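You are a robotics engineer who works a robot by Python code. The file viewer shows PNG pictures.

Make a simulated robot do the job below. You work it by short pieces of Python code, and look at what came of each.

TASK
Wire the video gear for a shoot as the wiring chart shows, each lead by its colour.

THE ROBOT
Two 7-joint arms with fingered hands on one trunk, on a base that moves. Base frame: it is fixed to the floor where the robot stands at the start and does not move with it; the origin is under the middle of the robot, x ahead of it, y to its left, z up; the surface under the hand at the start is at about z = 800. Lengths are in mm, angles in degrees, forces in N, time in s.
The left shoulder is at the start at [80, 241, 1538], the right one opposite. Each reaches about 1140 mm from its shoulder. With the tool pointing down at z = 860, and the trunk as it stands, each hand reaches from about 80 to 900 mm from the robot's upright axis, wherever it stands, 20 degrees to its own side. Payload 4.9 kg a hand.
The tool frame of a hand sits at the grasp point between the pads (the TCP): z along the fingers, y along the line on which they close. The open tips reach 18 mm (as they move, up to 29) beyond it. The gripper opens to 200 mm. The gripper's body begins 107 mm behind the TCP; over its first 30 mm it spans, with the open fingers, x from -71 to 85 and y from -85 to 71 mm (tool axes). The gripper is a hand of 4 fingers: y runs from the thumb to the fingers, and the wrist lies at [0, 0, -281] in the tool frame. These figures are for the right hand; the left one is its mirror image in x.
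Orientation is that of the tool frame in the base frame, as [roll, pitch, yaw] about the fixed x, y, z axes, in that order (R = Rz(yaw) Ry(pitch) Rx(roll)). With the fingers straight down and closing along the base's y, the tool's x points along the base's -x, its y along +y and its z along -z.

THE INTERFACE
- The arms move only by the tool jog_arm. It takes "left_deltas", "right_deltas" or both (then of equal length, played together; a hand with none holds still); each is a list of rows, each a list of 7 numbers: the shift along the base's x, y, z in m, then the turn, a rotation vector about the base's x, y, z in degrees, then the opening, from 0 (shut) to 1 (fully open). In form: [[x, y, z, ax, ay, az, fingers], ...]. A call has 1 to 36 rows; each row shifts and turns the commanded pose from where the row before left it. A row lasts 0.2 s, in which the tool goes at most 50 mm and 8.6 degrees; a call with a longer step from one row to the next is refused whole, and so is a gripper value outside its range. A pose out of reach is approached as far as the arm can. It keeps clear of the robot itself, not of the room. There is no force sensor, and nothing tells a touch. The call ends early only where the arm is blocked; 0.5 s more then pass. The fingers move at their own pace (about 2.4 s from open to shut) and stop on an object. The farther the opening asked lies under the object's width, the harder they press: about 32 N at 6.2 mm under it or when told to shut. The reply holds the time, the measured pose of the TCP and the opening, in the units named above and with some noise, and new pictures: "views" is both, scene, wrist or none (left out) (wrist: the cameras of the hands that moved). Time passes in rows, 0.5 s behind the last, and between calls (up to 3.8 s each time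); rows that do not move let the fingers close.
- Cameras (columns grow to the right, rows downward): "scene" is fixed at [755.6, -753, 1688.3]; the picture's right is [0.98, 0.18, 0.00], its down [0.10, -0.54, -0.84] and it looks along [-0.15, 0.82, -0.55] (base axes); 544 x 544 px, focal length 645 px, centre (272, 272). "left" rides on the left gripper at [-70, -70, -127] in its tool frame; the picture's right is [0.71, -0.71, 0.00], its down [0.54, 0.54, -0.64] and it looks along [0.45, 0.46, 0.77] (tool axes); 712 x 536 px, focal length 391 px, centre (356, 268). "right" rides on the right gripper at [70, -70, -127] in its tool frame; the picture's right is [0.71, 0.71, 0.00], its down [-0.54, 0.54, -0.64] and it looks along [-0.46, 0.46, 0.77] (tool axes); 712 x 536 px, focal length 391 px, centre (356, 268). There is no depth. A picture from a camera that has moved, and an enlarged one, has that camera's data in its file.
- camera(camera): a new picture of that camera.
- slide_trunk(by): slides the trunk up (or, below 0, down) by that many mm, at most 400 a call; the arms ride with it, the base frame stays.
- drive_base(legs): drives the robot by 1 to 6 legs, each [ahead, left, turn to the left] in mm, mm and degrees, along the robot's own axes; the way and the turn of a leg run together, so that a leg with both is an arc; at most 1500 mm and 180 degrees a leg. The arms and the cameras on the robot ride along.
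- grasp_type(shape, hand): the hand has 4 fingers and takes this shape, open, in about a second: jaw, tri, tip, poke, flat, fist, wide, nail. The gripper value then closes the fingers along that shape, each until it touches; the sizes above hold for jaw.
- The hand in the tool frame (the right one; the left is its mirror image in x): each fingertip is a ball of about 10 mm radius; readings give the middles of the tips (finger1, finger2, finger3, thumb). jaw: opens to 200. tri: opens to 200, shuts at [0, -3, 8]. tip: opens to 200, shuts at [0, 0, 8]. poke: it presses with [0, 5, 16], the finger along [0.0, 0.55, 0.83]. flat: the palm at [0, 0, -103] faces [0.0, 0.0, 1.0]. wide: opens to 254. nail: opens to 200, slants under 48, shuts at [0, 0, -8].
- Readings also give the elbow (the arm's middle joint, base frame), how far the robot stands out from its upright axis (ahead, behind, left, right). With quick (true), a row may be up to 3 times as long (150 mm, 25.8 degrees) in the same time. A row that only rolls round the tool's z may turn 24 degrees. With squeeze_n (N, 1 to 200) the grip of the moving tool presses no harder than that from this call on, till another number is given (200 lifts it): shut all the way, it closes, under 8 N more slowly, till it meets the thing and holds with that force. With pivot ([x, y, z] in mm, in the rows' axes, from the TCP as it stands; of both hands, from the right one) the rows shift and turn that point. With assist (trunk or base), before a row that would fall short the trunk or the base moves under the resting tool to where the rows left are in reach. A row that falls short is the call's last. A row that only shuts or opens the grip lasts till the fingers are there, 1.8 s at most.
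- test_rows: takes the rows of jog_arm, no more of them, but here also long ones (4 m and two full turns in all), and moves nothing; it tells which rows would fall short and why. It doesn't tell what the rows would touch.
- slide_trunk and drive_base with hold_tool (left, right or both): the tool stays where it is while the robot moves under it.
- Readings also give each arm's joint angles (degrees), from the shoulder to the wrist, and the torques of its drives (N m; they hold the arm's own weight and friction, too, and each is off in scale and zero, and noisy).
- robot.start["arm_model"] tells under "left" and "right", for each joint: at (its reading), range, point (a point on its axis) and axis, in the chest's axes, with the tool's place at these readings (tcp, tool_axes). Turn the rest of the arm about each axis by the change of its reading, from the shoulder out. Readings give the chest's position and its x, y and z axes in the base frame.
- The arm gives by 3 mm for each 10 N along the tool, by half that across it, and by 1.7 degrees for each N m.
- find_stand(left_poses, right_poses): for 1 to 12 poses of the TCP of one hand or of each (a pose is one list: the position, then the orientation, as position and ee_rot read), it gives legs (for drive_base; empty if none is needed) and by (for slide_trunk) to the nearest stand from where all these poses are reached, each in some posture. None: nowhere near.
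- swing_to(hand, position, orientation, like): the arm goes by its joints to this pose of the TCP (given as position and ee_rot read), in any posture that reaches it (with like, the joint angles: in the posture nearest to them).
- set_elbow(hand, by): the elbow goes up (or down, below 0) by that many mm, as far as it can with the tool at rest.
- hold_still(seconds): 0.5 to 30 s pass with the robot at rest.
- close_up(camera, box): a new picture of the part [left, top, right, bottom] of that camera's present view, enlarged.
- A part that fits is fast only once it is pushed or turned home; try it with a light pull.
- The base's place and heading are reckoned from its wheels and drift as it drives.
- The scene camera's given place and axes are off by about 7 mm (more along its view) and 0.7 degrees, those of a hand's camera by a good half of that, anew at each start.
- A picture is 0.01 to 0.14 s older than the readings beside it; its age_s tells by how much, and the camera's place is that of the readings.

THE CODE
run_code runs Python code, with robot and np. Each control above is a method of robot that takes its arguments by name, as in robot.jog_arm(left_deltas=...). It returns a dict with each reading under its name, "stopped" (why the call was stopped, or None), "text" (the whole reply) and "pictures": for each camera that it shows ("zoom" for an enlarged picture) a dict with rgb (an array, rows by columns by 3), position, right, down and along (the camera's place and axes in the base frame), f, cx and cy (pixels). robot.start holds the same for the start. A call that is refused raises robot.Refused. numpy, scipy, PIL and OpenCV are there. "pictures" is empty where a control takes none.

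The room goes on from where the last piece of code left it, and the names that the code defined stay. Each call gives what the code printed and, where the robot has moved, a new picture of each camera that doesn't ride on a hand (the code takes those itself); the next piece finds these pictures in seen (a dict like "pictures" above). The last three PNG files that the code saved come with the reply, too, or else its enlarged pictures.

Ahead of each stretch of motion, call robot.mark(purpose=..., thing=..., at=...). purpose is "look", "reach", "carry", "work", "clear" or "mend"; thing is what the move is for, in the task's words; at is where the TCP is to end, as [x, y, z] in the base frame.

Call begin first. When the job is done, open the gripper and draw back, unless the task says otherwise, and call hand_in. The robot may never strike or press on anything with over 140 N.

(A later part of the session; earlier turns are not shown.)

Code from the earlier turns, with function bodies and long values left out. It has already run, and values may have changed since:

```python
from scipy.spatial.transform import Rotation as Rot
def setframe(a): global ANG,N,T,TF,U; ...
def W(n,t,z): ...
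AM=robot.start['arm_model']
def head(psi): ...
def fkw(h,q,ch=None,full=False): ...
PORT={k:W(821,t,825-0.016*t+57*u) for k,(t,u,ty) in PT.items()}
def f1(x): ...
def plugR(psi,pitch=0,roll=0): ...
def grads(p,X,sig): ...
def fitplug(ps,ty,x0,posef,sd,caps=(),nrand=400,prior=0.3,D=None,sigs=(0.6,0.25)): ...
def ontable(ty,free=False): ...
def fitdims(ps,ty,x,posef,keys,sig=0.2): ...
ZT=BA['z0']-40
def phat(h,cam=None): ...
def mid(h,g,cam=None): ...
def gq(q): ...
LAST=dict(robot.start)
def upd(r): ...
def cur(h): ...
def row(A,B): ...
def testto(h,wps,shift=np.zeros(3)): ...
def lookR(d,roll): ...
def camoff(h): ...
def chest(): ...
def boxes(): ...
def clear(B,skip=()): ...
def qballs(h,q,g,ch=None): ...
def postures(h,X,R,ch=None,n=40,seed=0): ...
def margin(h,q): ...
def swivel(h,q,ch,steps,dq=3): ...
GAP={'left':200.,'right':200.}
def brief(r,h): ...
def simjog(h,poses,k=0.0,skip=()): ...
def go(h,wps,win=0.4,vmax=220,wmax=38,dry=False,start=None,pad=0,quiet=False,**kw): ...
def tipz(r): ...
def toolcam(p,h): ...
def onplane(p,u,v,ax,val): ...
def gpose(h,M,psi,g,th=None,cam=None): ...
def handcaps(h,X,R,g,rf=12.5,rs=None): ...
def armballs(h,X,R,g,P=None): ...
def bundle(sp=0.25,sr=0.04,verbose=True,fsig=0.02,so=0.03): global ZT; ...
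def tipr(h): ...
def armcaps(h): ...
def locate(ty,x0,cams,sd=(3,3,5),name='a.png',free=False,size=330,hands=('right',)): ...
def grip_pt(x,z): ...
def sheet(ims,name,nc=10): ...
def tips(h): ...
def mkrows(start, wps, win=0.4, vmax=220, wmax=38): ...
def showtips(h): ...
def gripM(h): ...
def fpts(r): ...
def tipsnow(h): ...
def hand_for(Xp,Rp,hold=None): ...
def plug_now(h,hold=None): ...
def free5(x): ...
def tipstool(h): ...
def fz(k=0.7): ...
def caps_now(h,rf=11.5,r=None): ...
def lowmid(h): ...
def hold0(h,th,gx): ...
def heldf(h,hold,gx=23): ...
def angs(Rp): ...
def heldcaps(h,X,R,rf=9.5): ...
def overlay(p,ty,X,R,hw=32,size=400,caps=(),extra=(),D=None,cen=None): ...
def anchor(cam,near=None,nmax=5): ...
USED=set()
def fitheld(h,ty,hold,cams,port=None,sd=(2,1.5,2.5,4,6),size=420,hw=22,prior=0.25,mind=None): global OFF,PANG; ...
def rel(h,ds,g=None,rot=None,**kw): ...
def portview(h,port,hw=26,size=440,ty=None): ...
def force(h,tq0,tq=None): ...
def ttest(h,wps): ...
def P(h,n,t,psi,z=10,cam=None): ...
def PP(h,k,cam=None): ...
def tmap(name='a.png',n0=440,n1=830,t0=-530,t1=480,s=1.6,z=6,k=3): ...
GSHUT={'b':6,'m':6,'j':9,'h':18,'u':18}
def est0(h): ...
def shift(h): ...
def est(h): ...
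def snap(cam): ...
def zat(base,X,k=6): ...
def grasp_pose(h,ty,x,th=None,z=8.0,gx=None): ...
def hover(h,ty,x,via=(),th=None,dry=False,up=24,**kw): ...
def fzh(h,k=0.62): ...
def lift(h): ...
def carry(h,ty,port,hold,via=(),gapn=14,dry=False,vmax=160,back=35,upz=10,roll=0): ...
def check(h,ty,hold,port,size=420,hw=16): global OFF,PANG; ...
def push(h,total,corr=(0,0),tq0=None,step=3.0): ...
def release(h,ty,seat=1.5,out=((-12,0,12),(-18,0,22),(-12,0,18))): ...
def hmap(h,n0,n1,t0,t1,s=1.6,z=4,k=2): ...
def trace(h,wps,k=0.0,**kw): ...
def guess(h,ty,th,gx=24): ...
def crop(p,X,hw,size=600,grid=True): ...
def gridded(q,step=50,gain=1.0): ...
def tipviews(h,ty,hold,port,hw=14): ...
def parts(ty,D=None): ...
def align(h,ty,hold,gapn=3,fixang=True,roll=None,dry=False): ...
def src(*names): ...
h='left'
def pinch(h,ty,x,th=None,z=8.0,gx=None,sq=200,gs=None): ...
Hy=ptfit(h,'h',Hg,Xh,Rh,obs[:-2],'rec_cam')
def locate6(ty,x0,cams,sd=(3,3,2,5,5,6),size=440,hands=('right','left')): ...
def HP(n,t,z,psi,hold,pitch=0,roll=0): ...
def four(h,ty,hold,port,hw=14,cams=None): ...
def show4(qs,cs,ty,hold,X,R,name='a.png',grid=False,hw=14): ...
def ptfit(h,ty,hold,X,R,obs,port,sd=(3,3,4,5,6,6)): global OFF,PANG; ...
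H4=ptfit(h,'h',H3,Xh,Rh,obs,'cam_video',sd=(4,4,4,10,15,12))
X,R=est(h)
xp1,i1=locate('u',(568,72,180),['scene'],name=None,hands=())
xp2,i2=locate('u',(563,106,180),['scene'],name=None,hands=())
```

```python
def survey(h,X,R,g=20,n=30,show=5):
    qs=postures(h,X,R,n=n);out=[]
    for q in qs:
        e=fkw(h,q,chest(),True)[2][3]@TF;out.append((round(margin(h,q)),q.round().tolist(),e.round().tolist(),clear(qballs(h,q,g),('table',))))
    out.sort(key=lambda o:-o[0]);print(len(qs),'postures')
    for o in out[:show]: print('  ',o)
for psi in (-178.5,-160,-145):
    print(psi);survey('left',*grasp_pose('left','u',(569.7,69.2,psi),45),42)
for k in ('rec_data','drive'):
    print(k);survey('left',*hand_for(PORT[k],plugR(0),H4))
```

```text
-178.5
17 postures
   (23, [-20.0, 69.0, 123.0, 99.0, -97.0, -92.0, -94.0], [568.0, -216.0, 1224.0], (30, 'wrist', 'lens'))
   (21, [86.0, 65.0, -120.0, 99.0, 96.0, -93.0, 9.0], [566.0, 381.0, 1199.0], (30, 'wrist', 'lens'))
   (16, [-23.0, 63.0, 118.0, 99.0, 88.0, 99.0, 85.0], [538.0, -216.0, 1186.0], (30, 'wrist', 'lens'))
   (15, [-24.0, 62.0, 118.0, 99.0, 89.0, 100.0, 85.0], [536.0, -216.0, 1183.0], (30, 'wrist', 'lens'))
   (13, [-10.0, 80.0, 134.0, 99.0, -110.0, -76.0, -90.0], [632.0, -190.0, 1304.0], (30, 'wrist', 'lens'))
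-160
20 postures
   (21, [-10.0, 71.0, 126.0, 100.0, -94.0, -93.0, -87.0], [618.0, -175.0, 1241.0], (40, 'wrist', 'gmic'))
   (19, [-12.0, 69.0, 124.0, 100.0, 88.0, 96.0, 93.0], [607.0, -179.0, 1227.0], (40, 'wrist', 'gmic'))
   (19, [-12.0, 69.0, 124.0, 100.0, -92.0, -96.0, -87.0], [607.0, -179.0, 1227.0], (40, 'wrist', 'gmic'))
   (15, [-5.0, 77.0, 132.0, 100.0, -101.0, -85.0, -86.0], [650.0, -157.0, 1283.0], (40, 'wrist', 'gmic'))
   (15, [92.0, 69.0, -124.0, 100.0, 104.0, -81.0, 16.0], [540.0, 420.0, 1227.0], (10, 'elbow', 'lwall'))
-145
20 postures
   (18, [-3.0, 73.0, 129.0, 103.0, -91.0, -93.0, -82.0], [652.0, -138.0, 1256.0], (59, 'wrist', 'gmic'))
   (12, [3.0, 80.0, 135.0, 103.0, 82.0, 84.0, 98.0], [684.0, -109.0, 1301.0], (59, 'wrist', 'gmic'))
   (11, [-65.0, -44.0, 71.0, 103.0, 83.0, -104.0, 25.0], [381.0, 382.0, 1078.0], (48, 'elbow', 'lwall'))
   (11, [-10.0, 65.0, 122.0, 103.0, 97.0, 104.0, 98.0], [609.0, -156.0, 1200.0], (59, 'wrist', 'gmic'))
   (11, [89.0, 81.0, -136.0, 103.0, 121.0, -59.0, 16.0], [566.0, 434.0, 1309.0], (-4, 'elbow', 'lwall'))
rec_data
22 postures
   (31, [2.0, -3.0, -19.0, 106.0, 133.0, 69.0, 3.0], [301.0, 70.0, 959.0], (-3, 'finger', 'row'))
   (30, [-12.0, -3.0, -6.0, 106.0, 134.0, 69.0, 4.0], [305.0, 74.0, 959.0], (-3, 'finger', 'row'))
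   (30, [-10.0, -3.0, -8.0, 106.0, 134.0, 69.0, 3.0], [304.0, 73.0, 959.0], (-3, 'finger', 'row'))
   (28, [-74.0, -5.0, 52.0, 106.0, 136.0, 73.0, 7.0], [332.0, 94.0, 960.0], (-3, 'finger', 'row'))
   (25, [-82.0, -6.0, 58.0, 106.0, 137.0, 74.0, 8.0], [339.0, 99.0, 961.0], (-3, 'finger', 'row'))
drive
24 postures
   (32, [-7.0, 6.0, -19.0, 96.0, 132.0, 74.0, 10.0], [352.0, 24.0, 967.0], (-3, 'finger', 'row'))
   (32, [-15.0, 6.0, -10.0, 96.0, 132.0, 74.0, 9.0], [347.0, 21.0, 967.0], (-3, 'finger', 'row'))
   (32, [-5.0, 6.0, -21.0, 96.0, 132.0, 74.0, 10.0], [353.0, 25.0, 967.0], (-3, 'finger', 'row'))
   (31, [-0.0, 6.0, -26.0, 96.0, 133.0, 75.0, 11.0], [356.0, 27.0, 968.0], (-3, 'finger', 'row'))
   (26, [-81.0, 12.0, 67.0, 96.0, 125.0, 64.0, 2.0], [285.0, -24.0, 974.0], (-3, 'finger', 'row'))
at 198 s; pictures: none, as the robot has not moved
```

```python
def manifold(h,X,R,g=20,sgn=-1,n=120,step=1):
    qs=postures(h,X,R,n=n);out={}
    for q in qs:
        if np.sign(q[5])!=sgn: continue
        e=fkw(h,q,chest(),True)[2][3]@TF;key=(round(e[1]/35),round(e[2]/35),round(e[0]/50));m=round(margin(h,q))
        if key not in out or m>out[key][0]: out[key]=(m,q.round().astype(int).tolist(),e.round().astype(int).tolist(),clear(qballs(h,q,g),('table',)))
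    for o in sorted(out.values(),key=lambda o:o[2][1])[::step]: print('  ',o)
for psi,th in ((-178.5,45),(-178.5,40),(-163,42)):
    print(psi,th);manifold('left',*grasp_pose('left','u',(569.7,69.2,psi),th),42)
for k in ('rec_data','drive'):
    print(k);manifold('left',*hand_for(PORT[k],plugR(0),H4),n=80)
```

```text
-178.5 45
   (23, [-20, 69, 123, 99, -97, -92, -94], [568, -216, 1224], (30, 'wrist', 'lens'))
   (14, [-24, 61, 117, 99, -90, -101, -95], [531, -215, 1176], (30, 'wrist', 'lens'))
   (20, [-16, 73, 127, 99, -102, -86, -93], [590, -211, 1252], (30, 'wrist', 'lens'))
   (5, [-29, 53, 111, 99, -82, -110, -94], [492, -200, 1127], (30, 'wrist', 'lens'))
   (13, [-10, 80, 134, 99, -110, -76, -90], [632, -190, 1304], (30, 'wrist', 'lens'))
   (0, [-31, 49, 108, 99, -78, -115, -93], [474, -188, 1103], (30, 'wrist', 'lens'))
   (0, [-31, 48, 108, 99, -78, -115, -93], [473, -187, 1102], (30, 'wrist', 'lens'))
   (1, [1, 89, 146, 99, -125, -63, -83], [684, -133, 1368], (30, 'wrist', 'lens'))
   (3, [65, 88, -144, 99, 126, -62, -3], [689, 300, 1359], (30, 'wrist', 'lens'))
   (3, [-85, -48, 72, 99, 81, -112, 9], [489, 355, 1102], (30, 'wrist', 'lens'))
   (15, [76, 78, -132, 99, 111, -76, 5], [637, 356, 1290], (30, 'wrist', 'lens'))
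   (17, [78, 76, -130, 99, 108, -78, 6], [625, 364, 1274], (30, 'wrist', 'lens'))
   (8, [-87, -53, 69, 99, 85, -107, 10], [508, 367, 1126], (30, 'wrist', 'lens'))
   (21, [81, 72, -126, 99, 104, -83, 8], [606, 373, 1249], (30, 'wrist', 'lens'))
   (10, [-89, -56, 67, 99, 88, -103, 10], [525, 374, 1146], (30, 'wrist', 'lens'))
   (22, [82, 71, -125, 99, 102, -85, 8], [597, 376, 1238], (30, 'wrist', 'lens'))
   (21, [86, 65, -120, 99, 96, -93, 9], [566, 381, 1199], (30, 'wrist', 'lens'))
-178.5 40
   (22, [-24, 66, 120, 104, -90, -93, -97], [537, -230, 1205], (55, 'wrist', 'lens'))
   (23, [-24, 67, 121, 104, -91, -92, -97], [542, -230, 1211], (55, 'wrist', 'lens'))
   (17, [-27, 62, 118, 104, -86, -98, -97], [518, -227, 1180], (55, 'wrist', 'lens'))
   (4, [-32, 51, 111, 104, -77, -111, -95], [469, -205, 1117], (55, 'wrist', 'lens'))
   (0, [-34, 47, 108, 104, -73, -115, -93], [451, -191, 1093], (55, 'wrist', 'lens'))
   (9, [-8, 85, 138, 104, -110, -67, -92], [643, -187, 1338], (55, 'wrist', 'lens'))
   (0, [1, 92, 147, 104, -122, -56, -86], [684, -136, 1388], (55, 'wrist', 'lens'))
   (5, [68, 88, -142, 104, 118, -59, 4], [677, 322, 1361], (55, 'wrist', 'lens'))
   (4, [-82, -48, 71, 104, 77, -111, 10], [473, 363, 1099], (55, 'wrist', 'lens'))
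   (5, [97, 49, -109, 104, 77, -110, 10], [476, 365, 1102], (55, 'wrist', 'lens'))
   (10, [-85, -53, 68, 104, 81, -105, 11], [494, 376, 1125], (54, 'elbow', 'lwall'))
   (22, [84, 72, -125, 104, 98, -82, 11], [590, 388, 1246], (42, 'elbow', 'lwall'))
   (6, [-88, -60, 64, 104, 87, -97, 12], [528, 390, 1168], (40, 'elbow', 'lwall'))
   (21, [86, 70, -123, 104, 96, -85, 12], [577, 391, 1230], (39, 'elbow', 'lwall'))
   (18, [89, 64, -119, 104, 91, -92, 12], [549, 393, 1195], (37, 'elbow', 'lwall'))
-163 42
   (14, [-19, 64, 119, 103, -85, -101, -89], [564, -198, 1191], (51, 'wrist', 'lens'))
   (8, [-22, 59, 116, 103, -81, -107, -89], [539, -195, 1160], (51, 'wrist', 'lens'))
   (21, [-15, 69, 123, 103, -90, -94, -90], [592, -195, 1227], (51, 'wrist', 'lens'))
   (21, [-12, 72, 126, 103, -94, -90, -89], [610, -189, 1250], (51, 'wrist', 'lens'))
   (2, [-25, 53, 112, 103, -76, -113, -87], [512, -187, 1127], (51, 'wrist', 'lens'))
   (13, [-6, 80, 134, 103, -102, -79, -88], [652, -164, 1305], (51, 'wrist', 'lens'))
   (0, [7, 91, 147, 103, -117, -62, -82], [705, -93, 1379], (51, 'wrist', 'lens'))
   (2, [-73, -41, 75, 103, 76, -113, 16], [417, 353, 1065], (51, 'wrist', 'lens'))
   (4, [-74, -43, 74, 103, 77, -111, 17], [424, 362, 1075], (51, 'wrist', 'lens'))
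   (5, [-74, -44, 73, 103, 78, -110, 17], [427, 366, 1080], (51, 'wrist', 'lens'))
   (9, [-76, -48, 71, 103, 82, -106, 18], [443, 382, 1101], (48, 'elbow', 'lwall'))
   (9, [79, 84, -138, 103, 118, -61, 10], [625, 384, 1329], (46, 'elbow', 'lwall'))
   (10, [-76, -49, 70, 103, 82, -105, 18], [445, 384, 1103], (46, 'elbow', 'lwall'))
   (9, [98, 59, -116, 103, 91, -93, 19], [491, 412, 1164], (18, 'elbow', 'lwall'))
   (19, [88, 74, -127, 103, 105, -75, 16], [567, 415, 1259], (15, 'elbow', 'lwall'))
   (11, [96, 64, -119, 103, 95, -88, 18], [513, 418, 1192], (12, 'elbow', 'lwall'))
rec_data
   (8, [-62, 80, 139, 106, 45, -20, 6], [281, -346, 1299], (-3, 'finger', 'row'))
   (11, [-65, 77, 136, 106, 38, -17, 17], [257, -338, 1277], (-3, 'finger', 'row'))
   (15, [-69, 73, 132, 106, 22, -14, 37], [231, -325, 1248], (-3, 'finger', 'row'))
   (19, [-73, 68, 128, 106, 0, -13, 65], [207, -307, 1218], (-3, 'finger', 'row'))
   (20, [-75, 66, 127, 106, -8, -13, 75], [200, -300, 1207], (-3, 'finger', 'row'))
   (22, [-77, 63, 125, 106, -22, -14, 92], [188, -286, 1187], (-3, 'finger', 'row'))
   (24, [-80, 60, 123, 106, -33, -16, 106], [178, -270, 1167], (-3, 'finger', 'row'))
   (10, [97, -55, -60, 106, -44, -20, 123], [166, -243, 1136], (-3, 'finger', 'row'))
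   (18, [-89, 47, 116, 106, -52, -27, 138], [157, -198, 1092], (-3, 'finger', 'row'))
   (16, [91, -46, -64, 106, -53, -28, 140], [157, -192, 1087], (-3, 'finger', 'row'))
   (14, [-93, 41, 113, 106, -55, -33, 147], [159, -161, 1061], (-3, 'finger', 'row'))
   (21, [86, -39, -68, 106, -55, -35, 149], [161, -148, 1052], (-3, 'finger', 'row'))
   (12, [79, -29, -71, 106, -55, -44, 160], [179, -86, 1011], (-3, 'finger', 'row'))
   (6, [74, -23, -72, 106, -54, -50, 166], [200, -45, 991], (-3, 'finger', 'row'))
   (1, [68, -16, -72, 106, -52, -56, 171], [225, -7, 975], (-3, 'finger', 'row'))
   (17, [39, 66, -127, 106, 7, -98, -107], [696, 91, 1204], (-3, 'finger', 'row'))
   (1, [-86, -7, 62, 106, -43, -74, -171], [345, 103, 962], (-3, 'finger', 'row'))
   (10, [75, 17, -108, 106, -37, -81, -162], [410, 136, 976], (-3, 'finger', 'row'))
   (15, [70, 22, -108, 106, -33, -85, -157], [447, 149, 989], (-3, 'finger', 'row'))
drive
   (16, [-68, 76, 131, 96, 64, -6, -9], [242, -335, 1274], (-3, 'finger', 'row'))
   (19, [-70, 73, 128, 96, 24, -2, 35], [225, -326, 1252], (-3, 'finger', 'row'))
   (20, [-71, 72, 127, 96, -13, -2, 73], [220, -322, 1245], (-3, 'finger', 'row'))
   (25, [-75, 67, 122, 96, -69, -7, 135], [200, -303, 1212], (-3, 'finger', 'row'))
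   (0, [104, -66, -58, 96, -70, -8, 137], [198, -300, 1207], (-3, 'finger', 'row'))
   (5, [101, -61, -62, 96, -75, -14, 147], [185, -279, 1177], (-3, 'finger', 'row'))
   (11, [96, -51, -70, 96, -74, -25, 156], [173, -229, 1116], (-3, 'finger', 'row'))
   (12, [94, -47, -74, 96, -72, -30, 160], [174, -206, 1092], (-3, 'finger', 'row'))
   (12, [-86, 45, 105, 96, -72, -32, 160], [175, -198, 1085], (-3, 'finger', 'row'))
   (6, [91, -37, -81, 96, -69, -40, 166], [187, -155, 1047], (-3, 'finger', 'row'))
   (3, [-90, 31, 94, 96, -66, -46, 169], [202, -123, 1024], (-3, 'finger', 'row'))
   (2, [90, -30, -86, 96, -65, -47, 170], [205, -118, 1020], (-3, 'finger', 'row'))
   (18, [28, 65, -121, 96, 12, -97, -108], [688, 12, 1203], (-3, 'finger', 'row'))
   (17, [31, 61, -117, 96, 6, -98, -113], [674, 31, 1173], (-3, 'finger', 'row'))
   (4, [11, 7, -39, 96, -46, -76, -168], [366, 32, 968], (-3, 'finger', 'row'))
   (6, [26, 9, -57, 96, -44, -78, -166], [385, 42, 971], (-3, 'finger', 'row'))
   (15, [41, 19, -82, 96, -36, -86, -157], [454, 68, 988], (-3, 'finger', 'row'))
   (19, [42, 24, -88, 96, -32, -89, -153], [483, 76, 1000], (-3, 'finger', 'row'))
at 198 s; pictures: none, as the robot has not moved
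```

```python
h='left';xp1=(569.7,69.2,-178.5)
def GP(h,n,t,z,psi,g,th=45): return gpose(h,W(n,t,ZT+z),psi,g,th)
X1,R1=grasp_pose(h,'u',xp1,43,gx=45)
wp=[GP(h,660,-40,110,-50,42),GP(h,620,-70,100,-100,42),GP(h,610,-60,90,-150,42,43),GP(h,612,0,75,-178.5,42,43),(X1+U*45,R1,42),(X1+U*22,R1,42)]
trace(h,wp)
ps=[est(h)+(GAP[h],)]+[w[:3] for w in wp]
r=robot.test_rows(left_deltas=[row(a,b) for a,b in zip(ps[:-1],ps[1:])]);print({k:v for k,v in r.items() if k!='pictures'})
```

```text
28 rows; q [ -87.  -50.   76.  100.   82. -113.   10.] err 0 elbow t [166, 187, 227, 258, 275, 286, 286, 277, 264, 262, 270, 298, 321, 350, 356] clear (41, 'wrist', 'lens')
   ['every row is in reach']
{'stopped': None, 'text': 'every row is in reach\nleft fingertips at the last pose, as now bent (base frame): [[464.0, 366.0, 851.0], [487.0, 382.0, 825.0], [465.0, 414.0, 824.0], [442.0, 397.0, 851.0]]', 'every row is in reach': '', 'left fingertips at the last pose, as now bent (base frame)': [[464.0, 366.0, 851.0], [487.0, 382.0, 825.0], [465.0, 414.0, 824.0], [442.0, 397.0, 851.0]]}
at 198 s; pictures: scene
```

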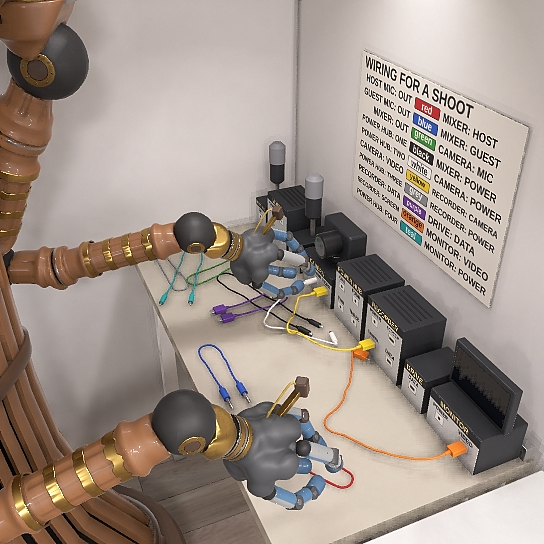

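```python
robot.mark(purpose='reach',thing='purple lead plug',at=[float(v) for v in X1])
r=go(h,wp[:4])
if not r['stopped'] and np.array(r['left_elbow'])@T<385:
    r=go(h,wp[4:],vmax=110)
    xp1,ims=locate('u',xp1,['left','scene'],name=None,hands=('left',),size=450);sheet(ims+[fzh(h,0.8)],'a.png')
```

```text
left t 204.3 stop None gap 42.2 q [ -95.  -54.   76.  106.   91. -108.   21.] elb [ 555.  346. 1141.] tq [-1.5, -23.5, 9.01, 8.49, 1.5, -0.37, 0.2]
  err [0.8, 0.9, -3.1] [-0.4  0.4 -0.4]
left t 206.1 stop None gap 42.2 q [ -88.  -56.   70.  102.   87. -106.   12.] elb [ 525.  376. 1142.] tq [0.0, -23.87, 8.7, 8.31, 1.34, -0.62, 0.14]
  err [-0.7, -2.4, 0.2] [-0.1 -0.1  0.2]
plug [568.0, 69.2, -179.4] 0.7
at 206 s; pictures: scene, a.png
```

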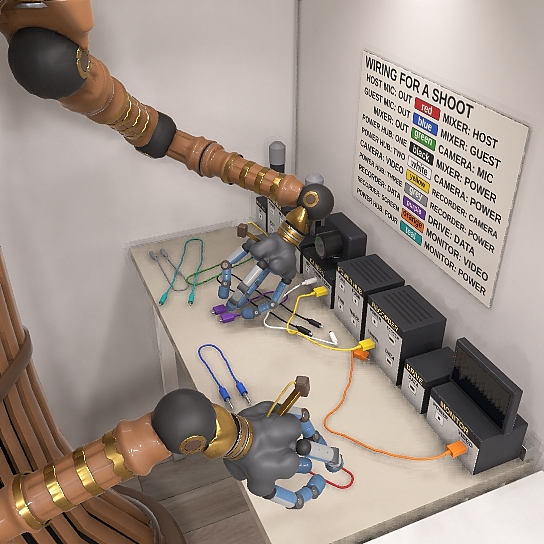

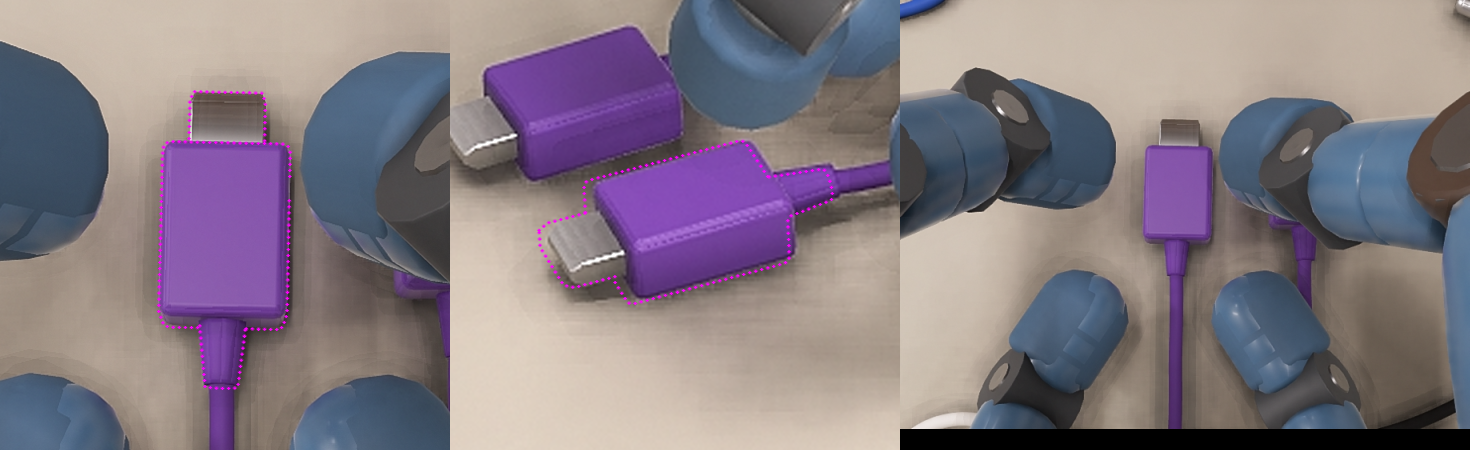

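```python
def lowpose(h,x,g,th,back,z):
    # pose with the two lower tips 'back' behind the plug face and z over the table, at opening g
    return gpose(h,W(x[0],x[1],ZT+z)-back*head(x[2]),x[2],g,th)
def relto(h,x):
    t=tips(h)[1:3]-W(x[0],x[1],ZT);a=head(x[2]);return [f1([v@a,v@np.cross(U,a),v[2]]) for v in t]
A_=lowpose(h,xp1,42,43,46,10.3);B_=lowpose(h,xp1,42,43,25,9.8)
go(h,[A_+(40,),B_+(30,)],win=0.2)
xq,ims=locate('u',xp1,['left'],name=None,hands=('left',),size=450);print(relto(h,xq))
sheet(ims+[fzh(h,0.8),zat(snap('scene'),W(580,85,ZT),6)['rgb']],'a.png')
```

```text
left t 207.9 stop None gap 41.9 q [ -86.  -55.   67.  103.   84. -105.   12.] elb [ 510.  378. 1137.] tq [-0.68, -21.39, 5.72, 7.86, 0.87, -0.28, 0.09]
  err [2.4, 2.2, 0.2] [ 0.2 -0.5  0.1]
plug [566.4, 70.5, -179.6] 0.82
[[-27.9, 19.5, 11.1], [-29.2, -22.5, 11.4]]
at 208 s; pictures: scene, a.png
```

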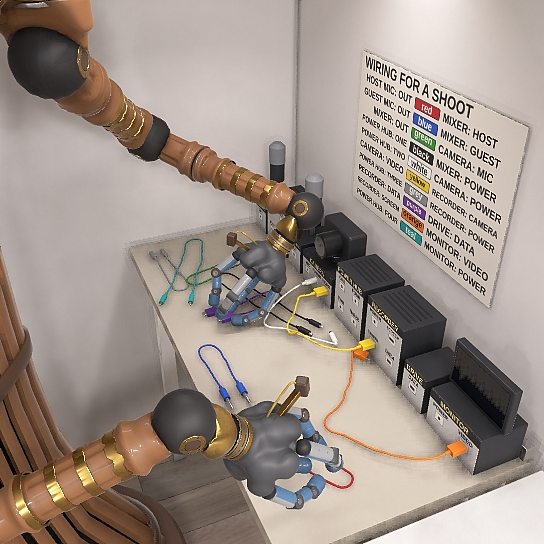

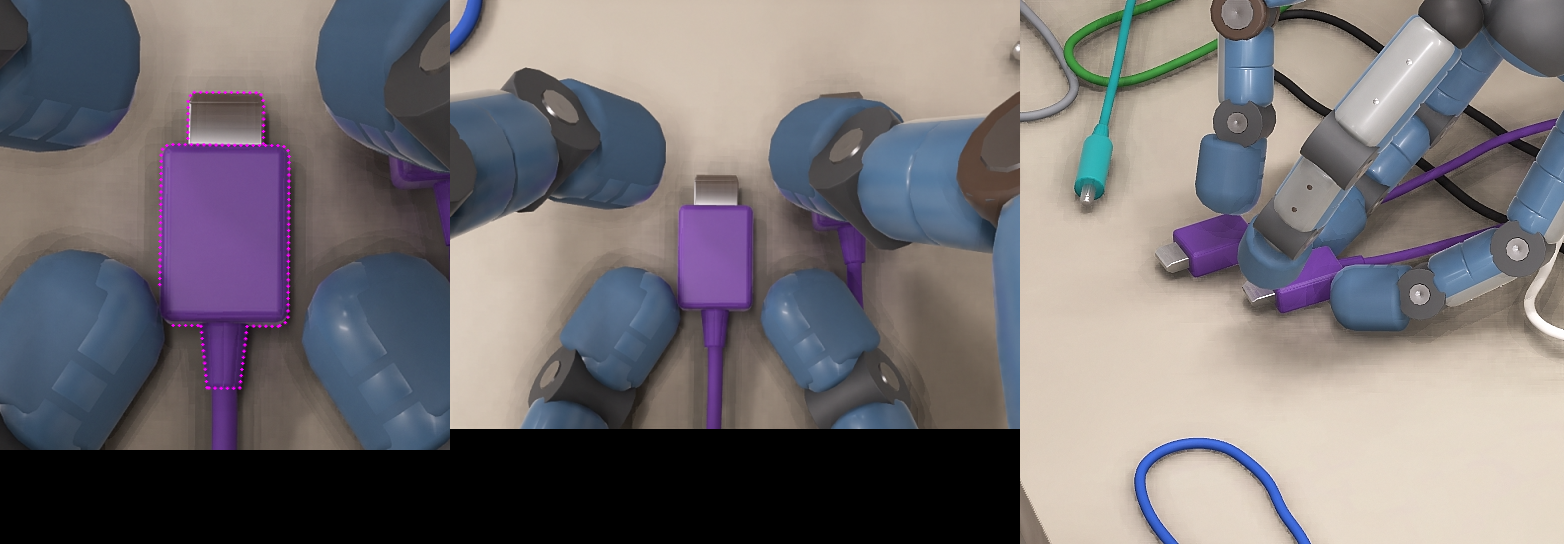

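```python
def nudgepinch(h,ty,x,fwd,lat,dz=-1,sq=None):
    a=head(x[2])@TF;b=np.cross(U,head(x[2]))@TF;d=fwd*a+lat*b;gs=GSHUT[ty]
    r=rel(h,[[d[0],d[1],dz,0,0,0,GAP[h]],[0,0,-1.5,0,0,0,gs],[0,0,-1,0,0,0,gs],[0,0,0,0,0,0,gs]],squeeze_n=sq or (15 if ty in 'hu' else 200));print(relto(h,x))
def gripview(h,C=None,cams=None):
    X,R=est(h);C=X+R@lowmid(h) if C is None else C
    return [zat(snap(h),C,3)['rgb'],zat(snap('scene'),C,6)['rgb']]
nudgepinch(h,'u',xq,2.5,1.4,-1.3)
sheet(gripview(h),'a.png')
```

```text
left t 209.2 stop None gap 26.5 tq [-1.18, -21.97, 8.41, 8.22, 1.42, -0.71, 0.06] 
  tips [[-9.8, -0.4, 0.1], [-5.9, 18.4, 4.9], [15.9, -6.9, 4.3], [-0.4, -12.0, 2.0]]
[[-17.4, 19.4, 16.6], [-15.7, -13.9, 18.9]]
at 211 s; pictures: scene, a.png
```

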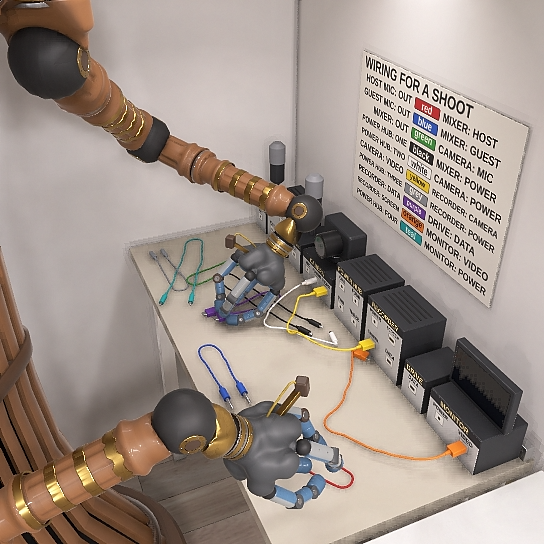

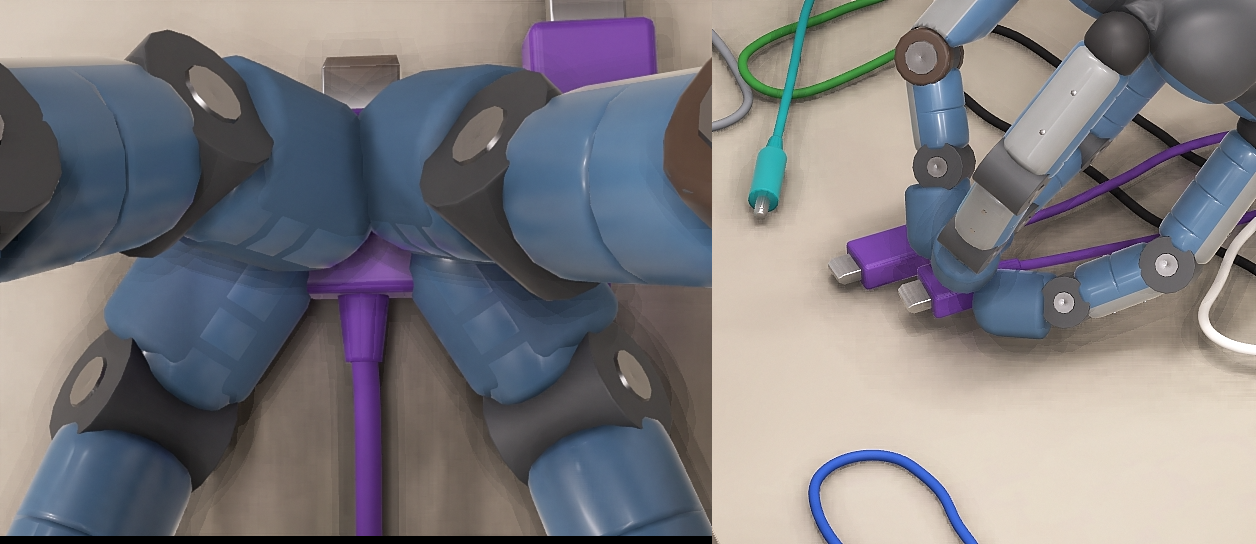

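```python
Hp=(Hy[0].copy(),Hy[1]@Rot.from_euler('ZYX',[0,0,3],degrees=True).as_matrix())
X,R=est(h);print(f1((X+R@Hp[0])@TF-[0,0,ZT]),angs(R@Hp[1]))
wp=[(X+U*25,R,18,50),HP(545,10,48,-172,Hp,-10)+(18,),HP(545,-70,48,-145,Hp,-8)+(18,),HP(570,-160,48,-112,Hp,-6)+(18,)]
trace(h,wp,vmax=130)
robot.mark(purpose='carry',thing='purple lead plug',at=[float(v) for v in hand_for(PORT['drive']-N*24,plugR(0),Hp)[0]])
r=go(h,wp,vmax=130);print(r['left_fingertips'])
tmap('m.png',440,830,-330,330,2.4)
```

```text
[558.3, 68.0, 8.1] [-177.6, -10.8, -2.0]
15 rows; q [-62. -37.  59. 120.  75. -77.  65.] err 0 elbow t [377, 379, 379, 368, 364, 359, 351, 342] clear (45, 'wrist', 'lens')
   ['every row is in reach']
left t 218.5 stop None gap 26.8 q [-61. -38.  58. 120.  75. -77.  65.] elb [ 360.  340. 1038.] tq [-0.38, -10.42, 5.16, 13.4, 1.81, 0.79, 0.09]
  err [-1.3, -2.4, -1.0] [-0.2  0.1 -0.2]
[[-10.2, 1.0, 0.6], [-5.9, 18.4, 4.9], [15.7, -7.7, 4.6], [-0.4, -12.0, 2.0]]
at 220 s; pictures: scene, m.png
```

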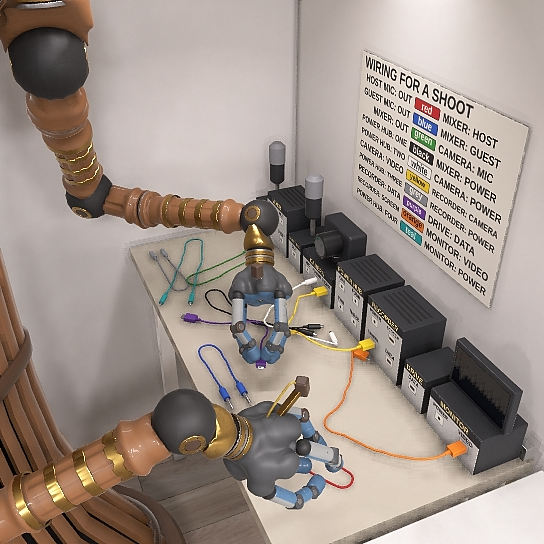

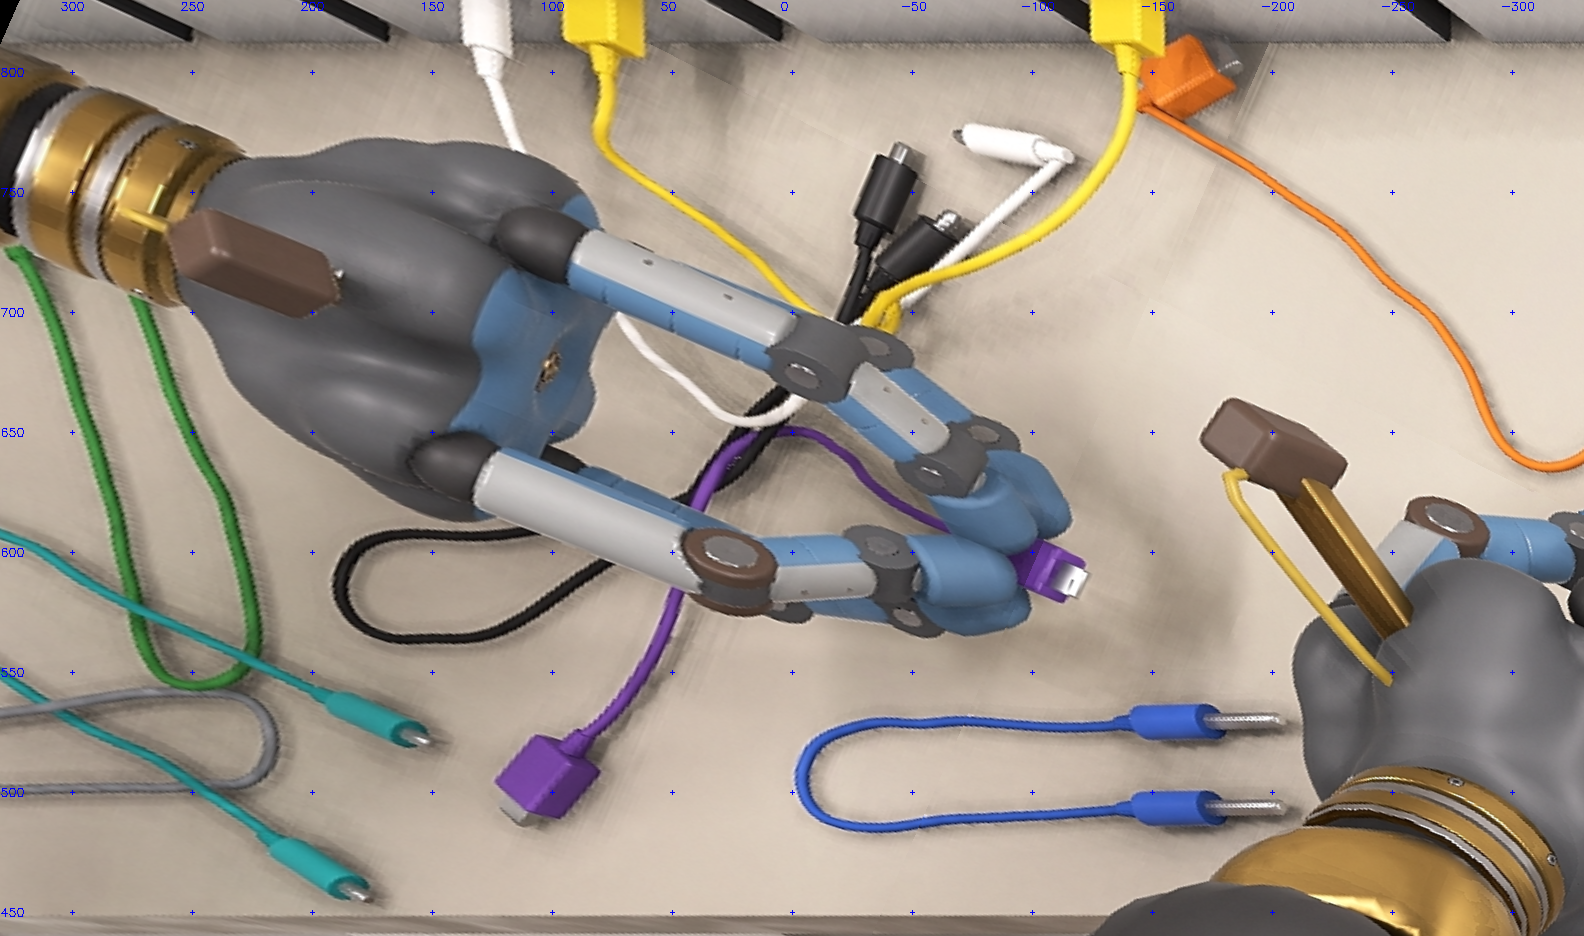

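```python
C=W(640,10,ZT+8)
sheet([zat(snap('scene'),C,6)['rgb'],zat(snap('right'),C,4)['rgb'],snap('right')['rgb']],'a.png')
```

```text
at 224 s; pictures: a.png
```

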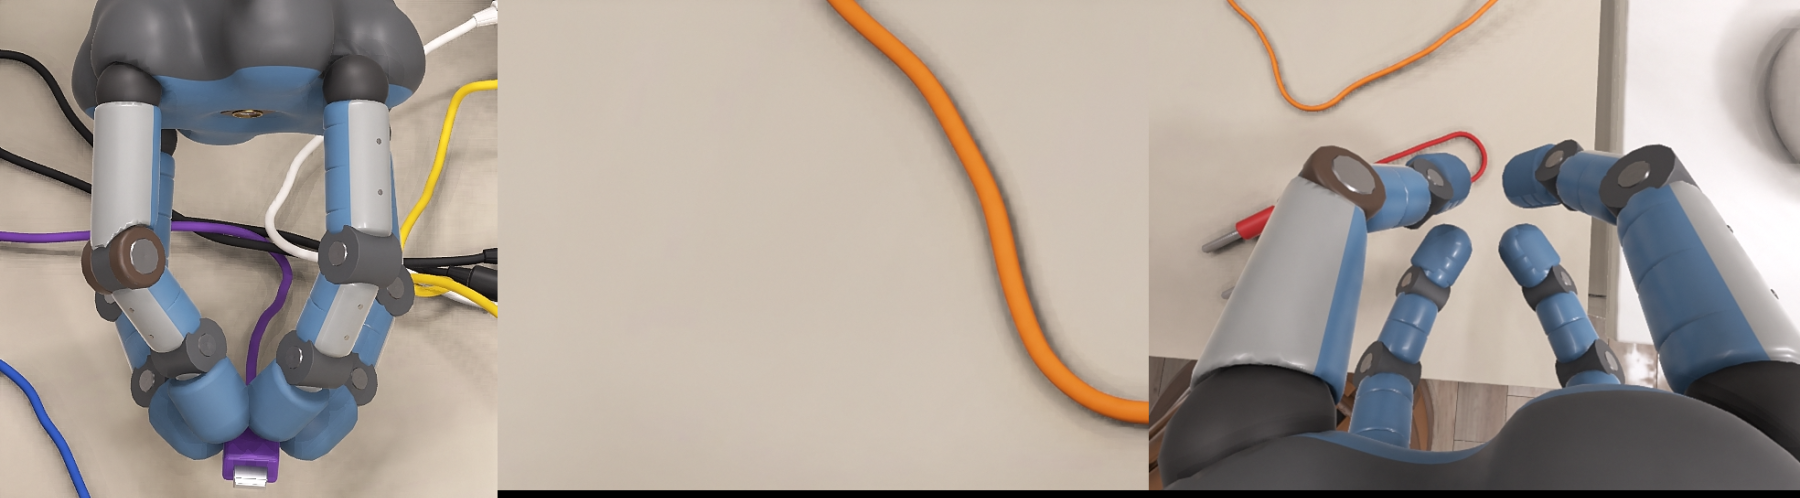

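```python
p=zat(snap('scene'),C,6);q=crop(p,W(635,15,ZT+8),55,900);sheet([np.clip(q['rgb']*1.3,0,255)],'a.png')
```

```text
at 226 s; pictures: a.png
```

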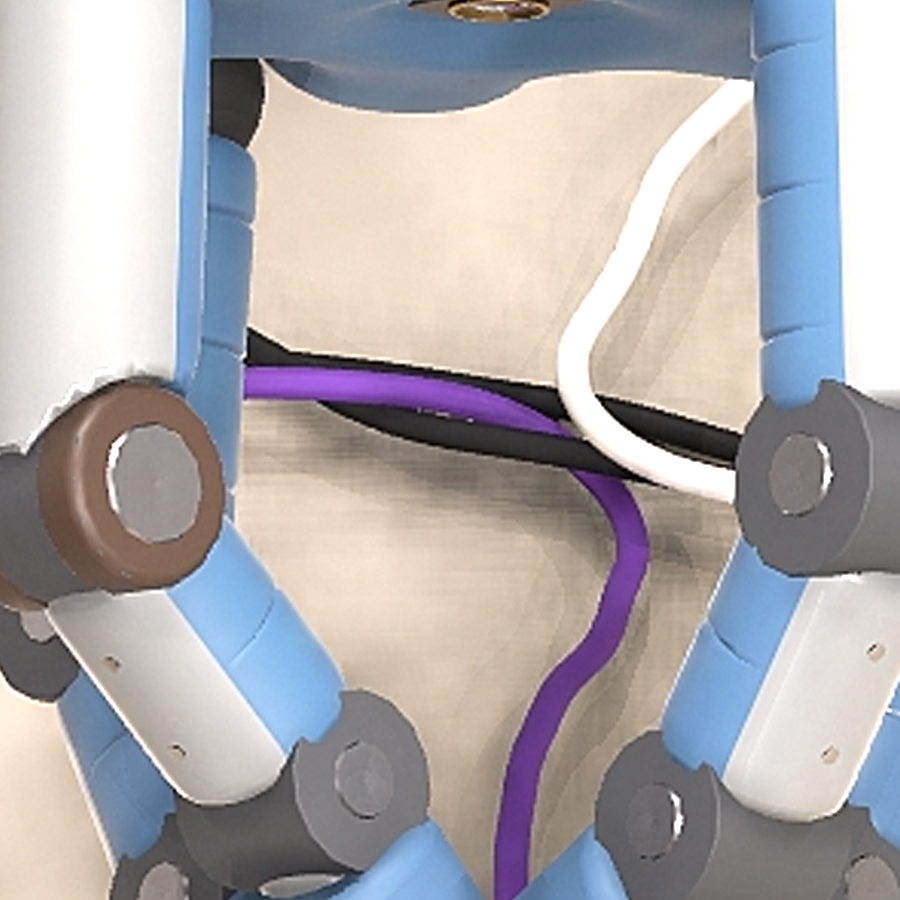

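```python
wp=[HP(610,-250,58,-92,Hp,-6)+(18,),HP(645,-335,62,-72,Hp,-4)+(18,)]
trace(h,wp,vmax=130)
r=go(h,wp,vmax=130);print(r['left_fingertips'])
tmap('m.png',440,830,-430,230,2.4)
```

```text
9 rows; q [-55. -20.  41. 123.  30. -60. 112.] err 0 elbow t [338, 325, 293, 255, 218] clear (92, 'elbow', 'lwall')
   ['every row is in reach']
left t 232.2 stop None gap 26.8 q [-54. -20.  40. 124.  29. -61. 112.] elb [325. 214. 980.] tq [-0.52, 2.99, 1.23, 15.7, 0.83, 1.76, 0.06]
  err [2.6, 3.1, 1.2] [ 0.4 -0.  -0.1]
[[-10.2, 1.0, 0.6], [-5.9, 18.4, 4.9], [15.7, -7.7, 4.6], [-0.4, -12.0, 2.0]]
at 234 s; pictures: scene, m.png
```

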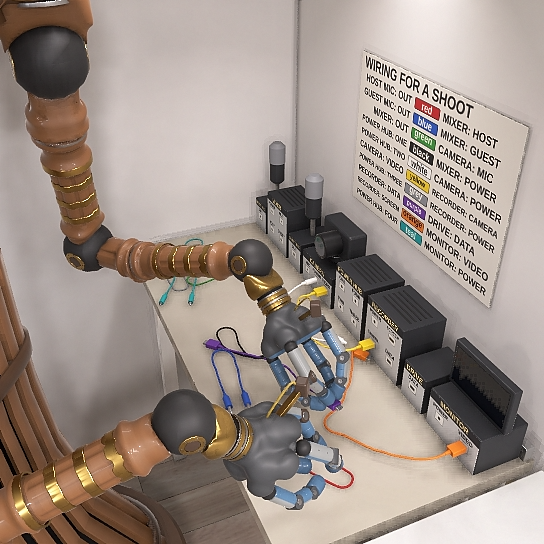

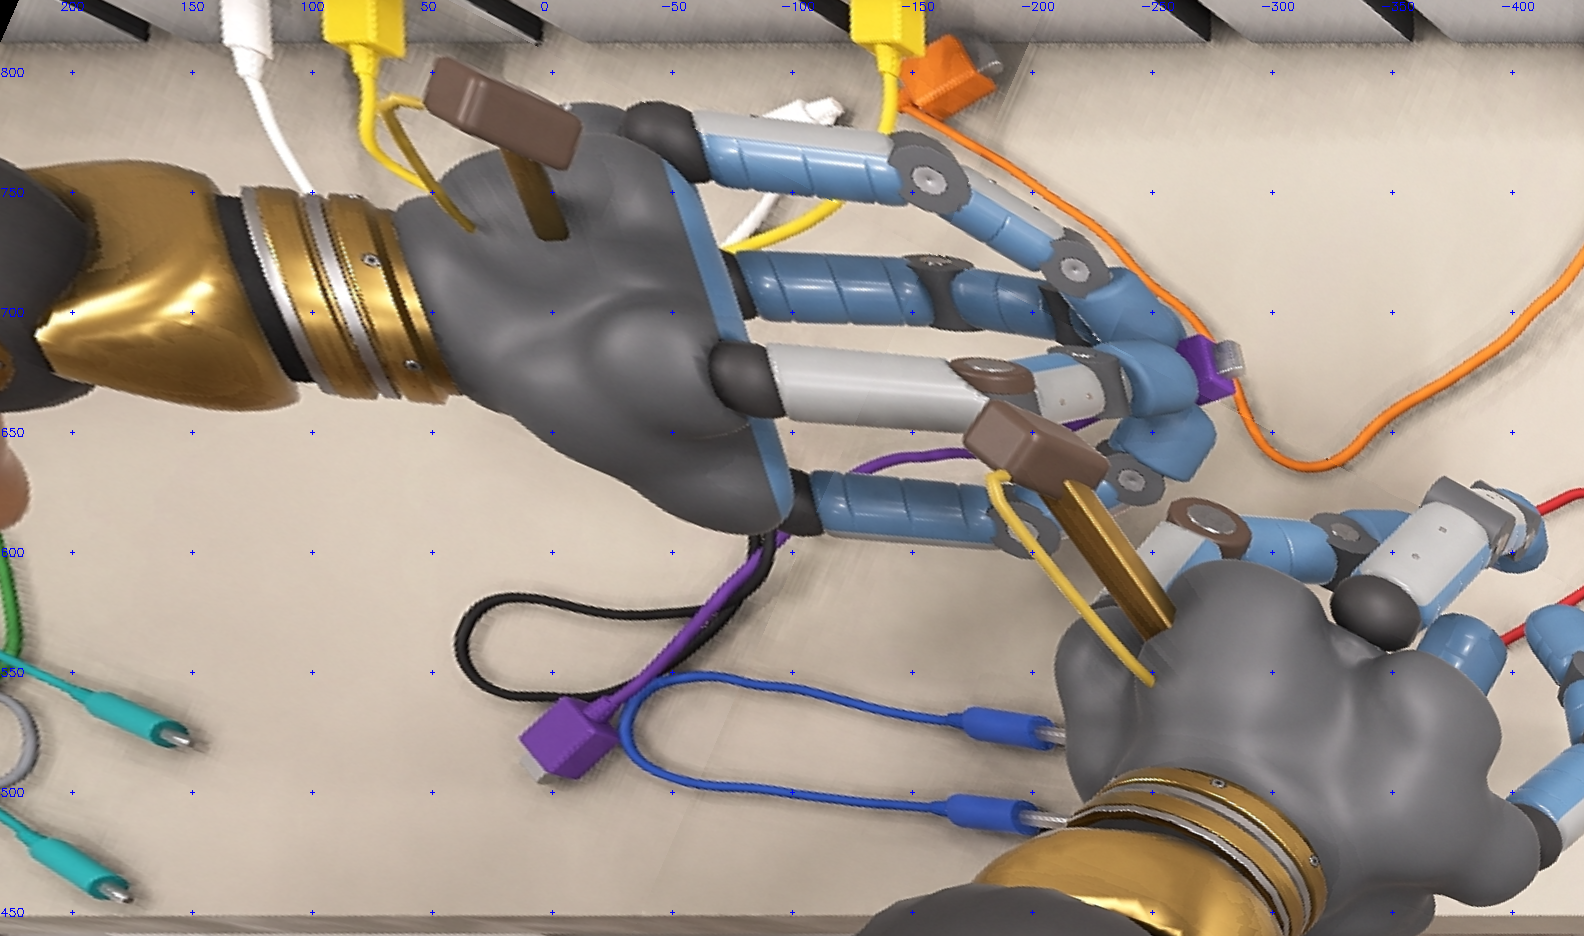

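```python
Xt,Rt=hand_for(PORT['drive']-N*24,plugR(0),Hp)
wp=[HP(700,-340,62,-35,Hp,-2)+(18,),(Xt-N*35+U*12,Rt,18),(Xt,Rt,18,70)]
trace(h,wp,vmax=130)
Xt2,Rt2=hand_for(PORT['rec_data']-N*24,plugR(0),Hp)
trace(h,[HP(700,-290,62,-35,Hp,-2)+(18,),(Xt2-N*35+U*12,Rt2,18),(Xt2,Rt2,18,70)],vmax=130)
print(LAST['right_elbow']@TF if 'right_elbow' in LAST else '')
```

```text
15 rows; q [ 83. -30. -82. 100. -60. -49. 171.] err 0 elbow t [210, 207, 189, 158, 101, -25, -97, -103] clear (26, 'finger', 'row')
   ['every row is in reach']
15 rows; q [ 61. -19. -65. 110. -49. -57. 172.] err 0 elbow t [210, 216, 214, 198, 172, 74, -8, -5] clear (26, 'finger', 'rec/hub')
   ['every row is in reach']
[ -62.4 -420.1  984.3]
at 238 s; pictures: scene
```

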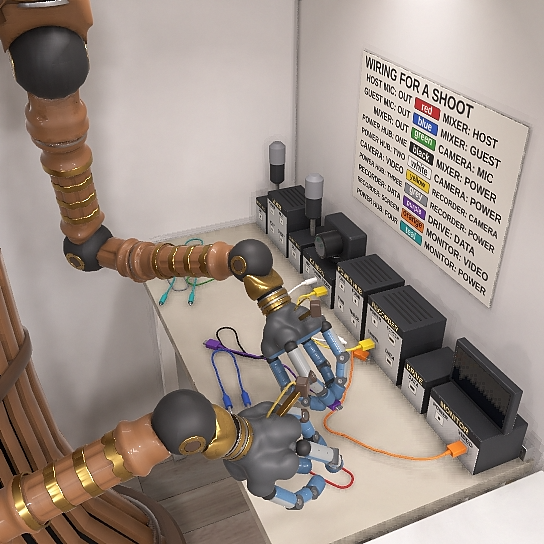

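```python
r=go(h,wp,vmax=130);print(r['left_fingertips'])
qs,cs,Xh,Rh=four(h,'u',Hp,'drive');show4(qs,cs,'u',Hp,Xh,Rh,grid=True)
tmap('m.png',440,830,-430,230,2.0)
```

```text
left t 246.2 stop None gap 26.9 q [ 84. -36. -77. 101. -62. -44. 167.] elb [ 168. -134. 1044.] tq [-1.76, -15.94, -11.53, 13.15, -0.37, 1.64, 0.1]
  err [-1.3, 0.7, -0.3] [ 0.1 -0.1 -0.2]
[[-10.2, 1.0, 0.6], [-6.7, 18.2, 4.9], [15.7, -7.7, 4.6], [-0.4, -12.0, 2.0]]
at 254 s; pictures: scene, a.png, m.png
```

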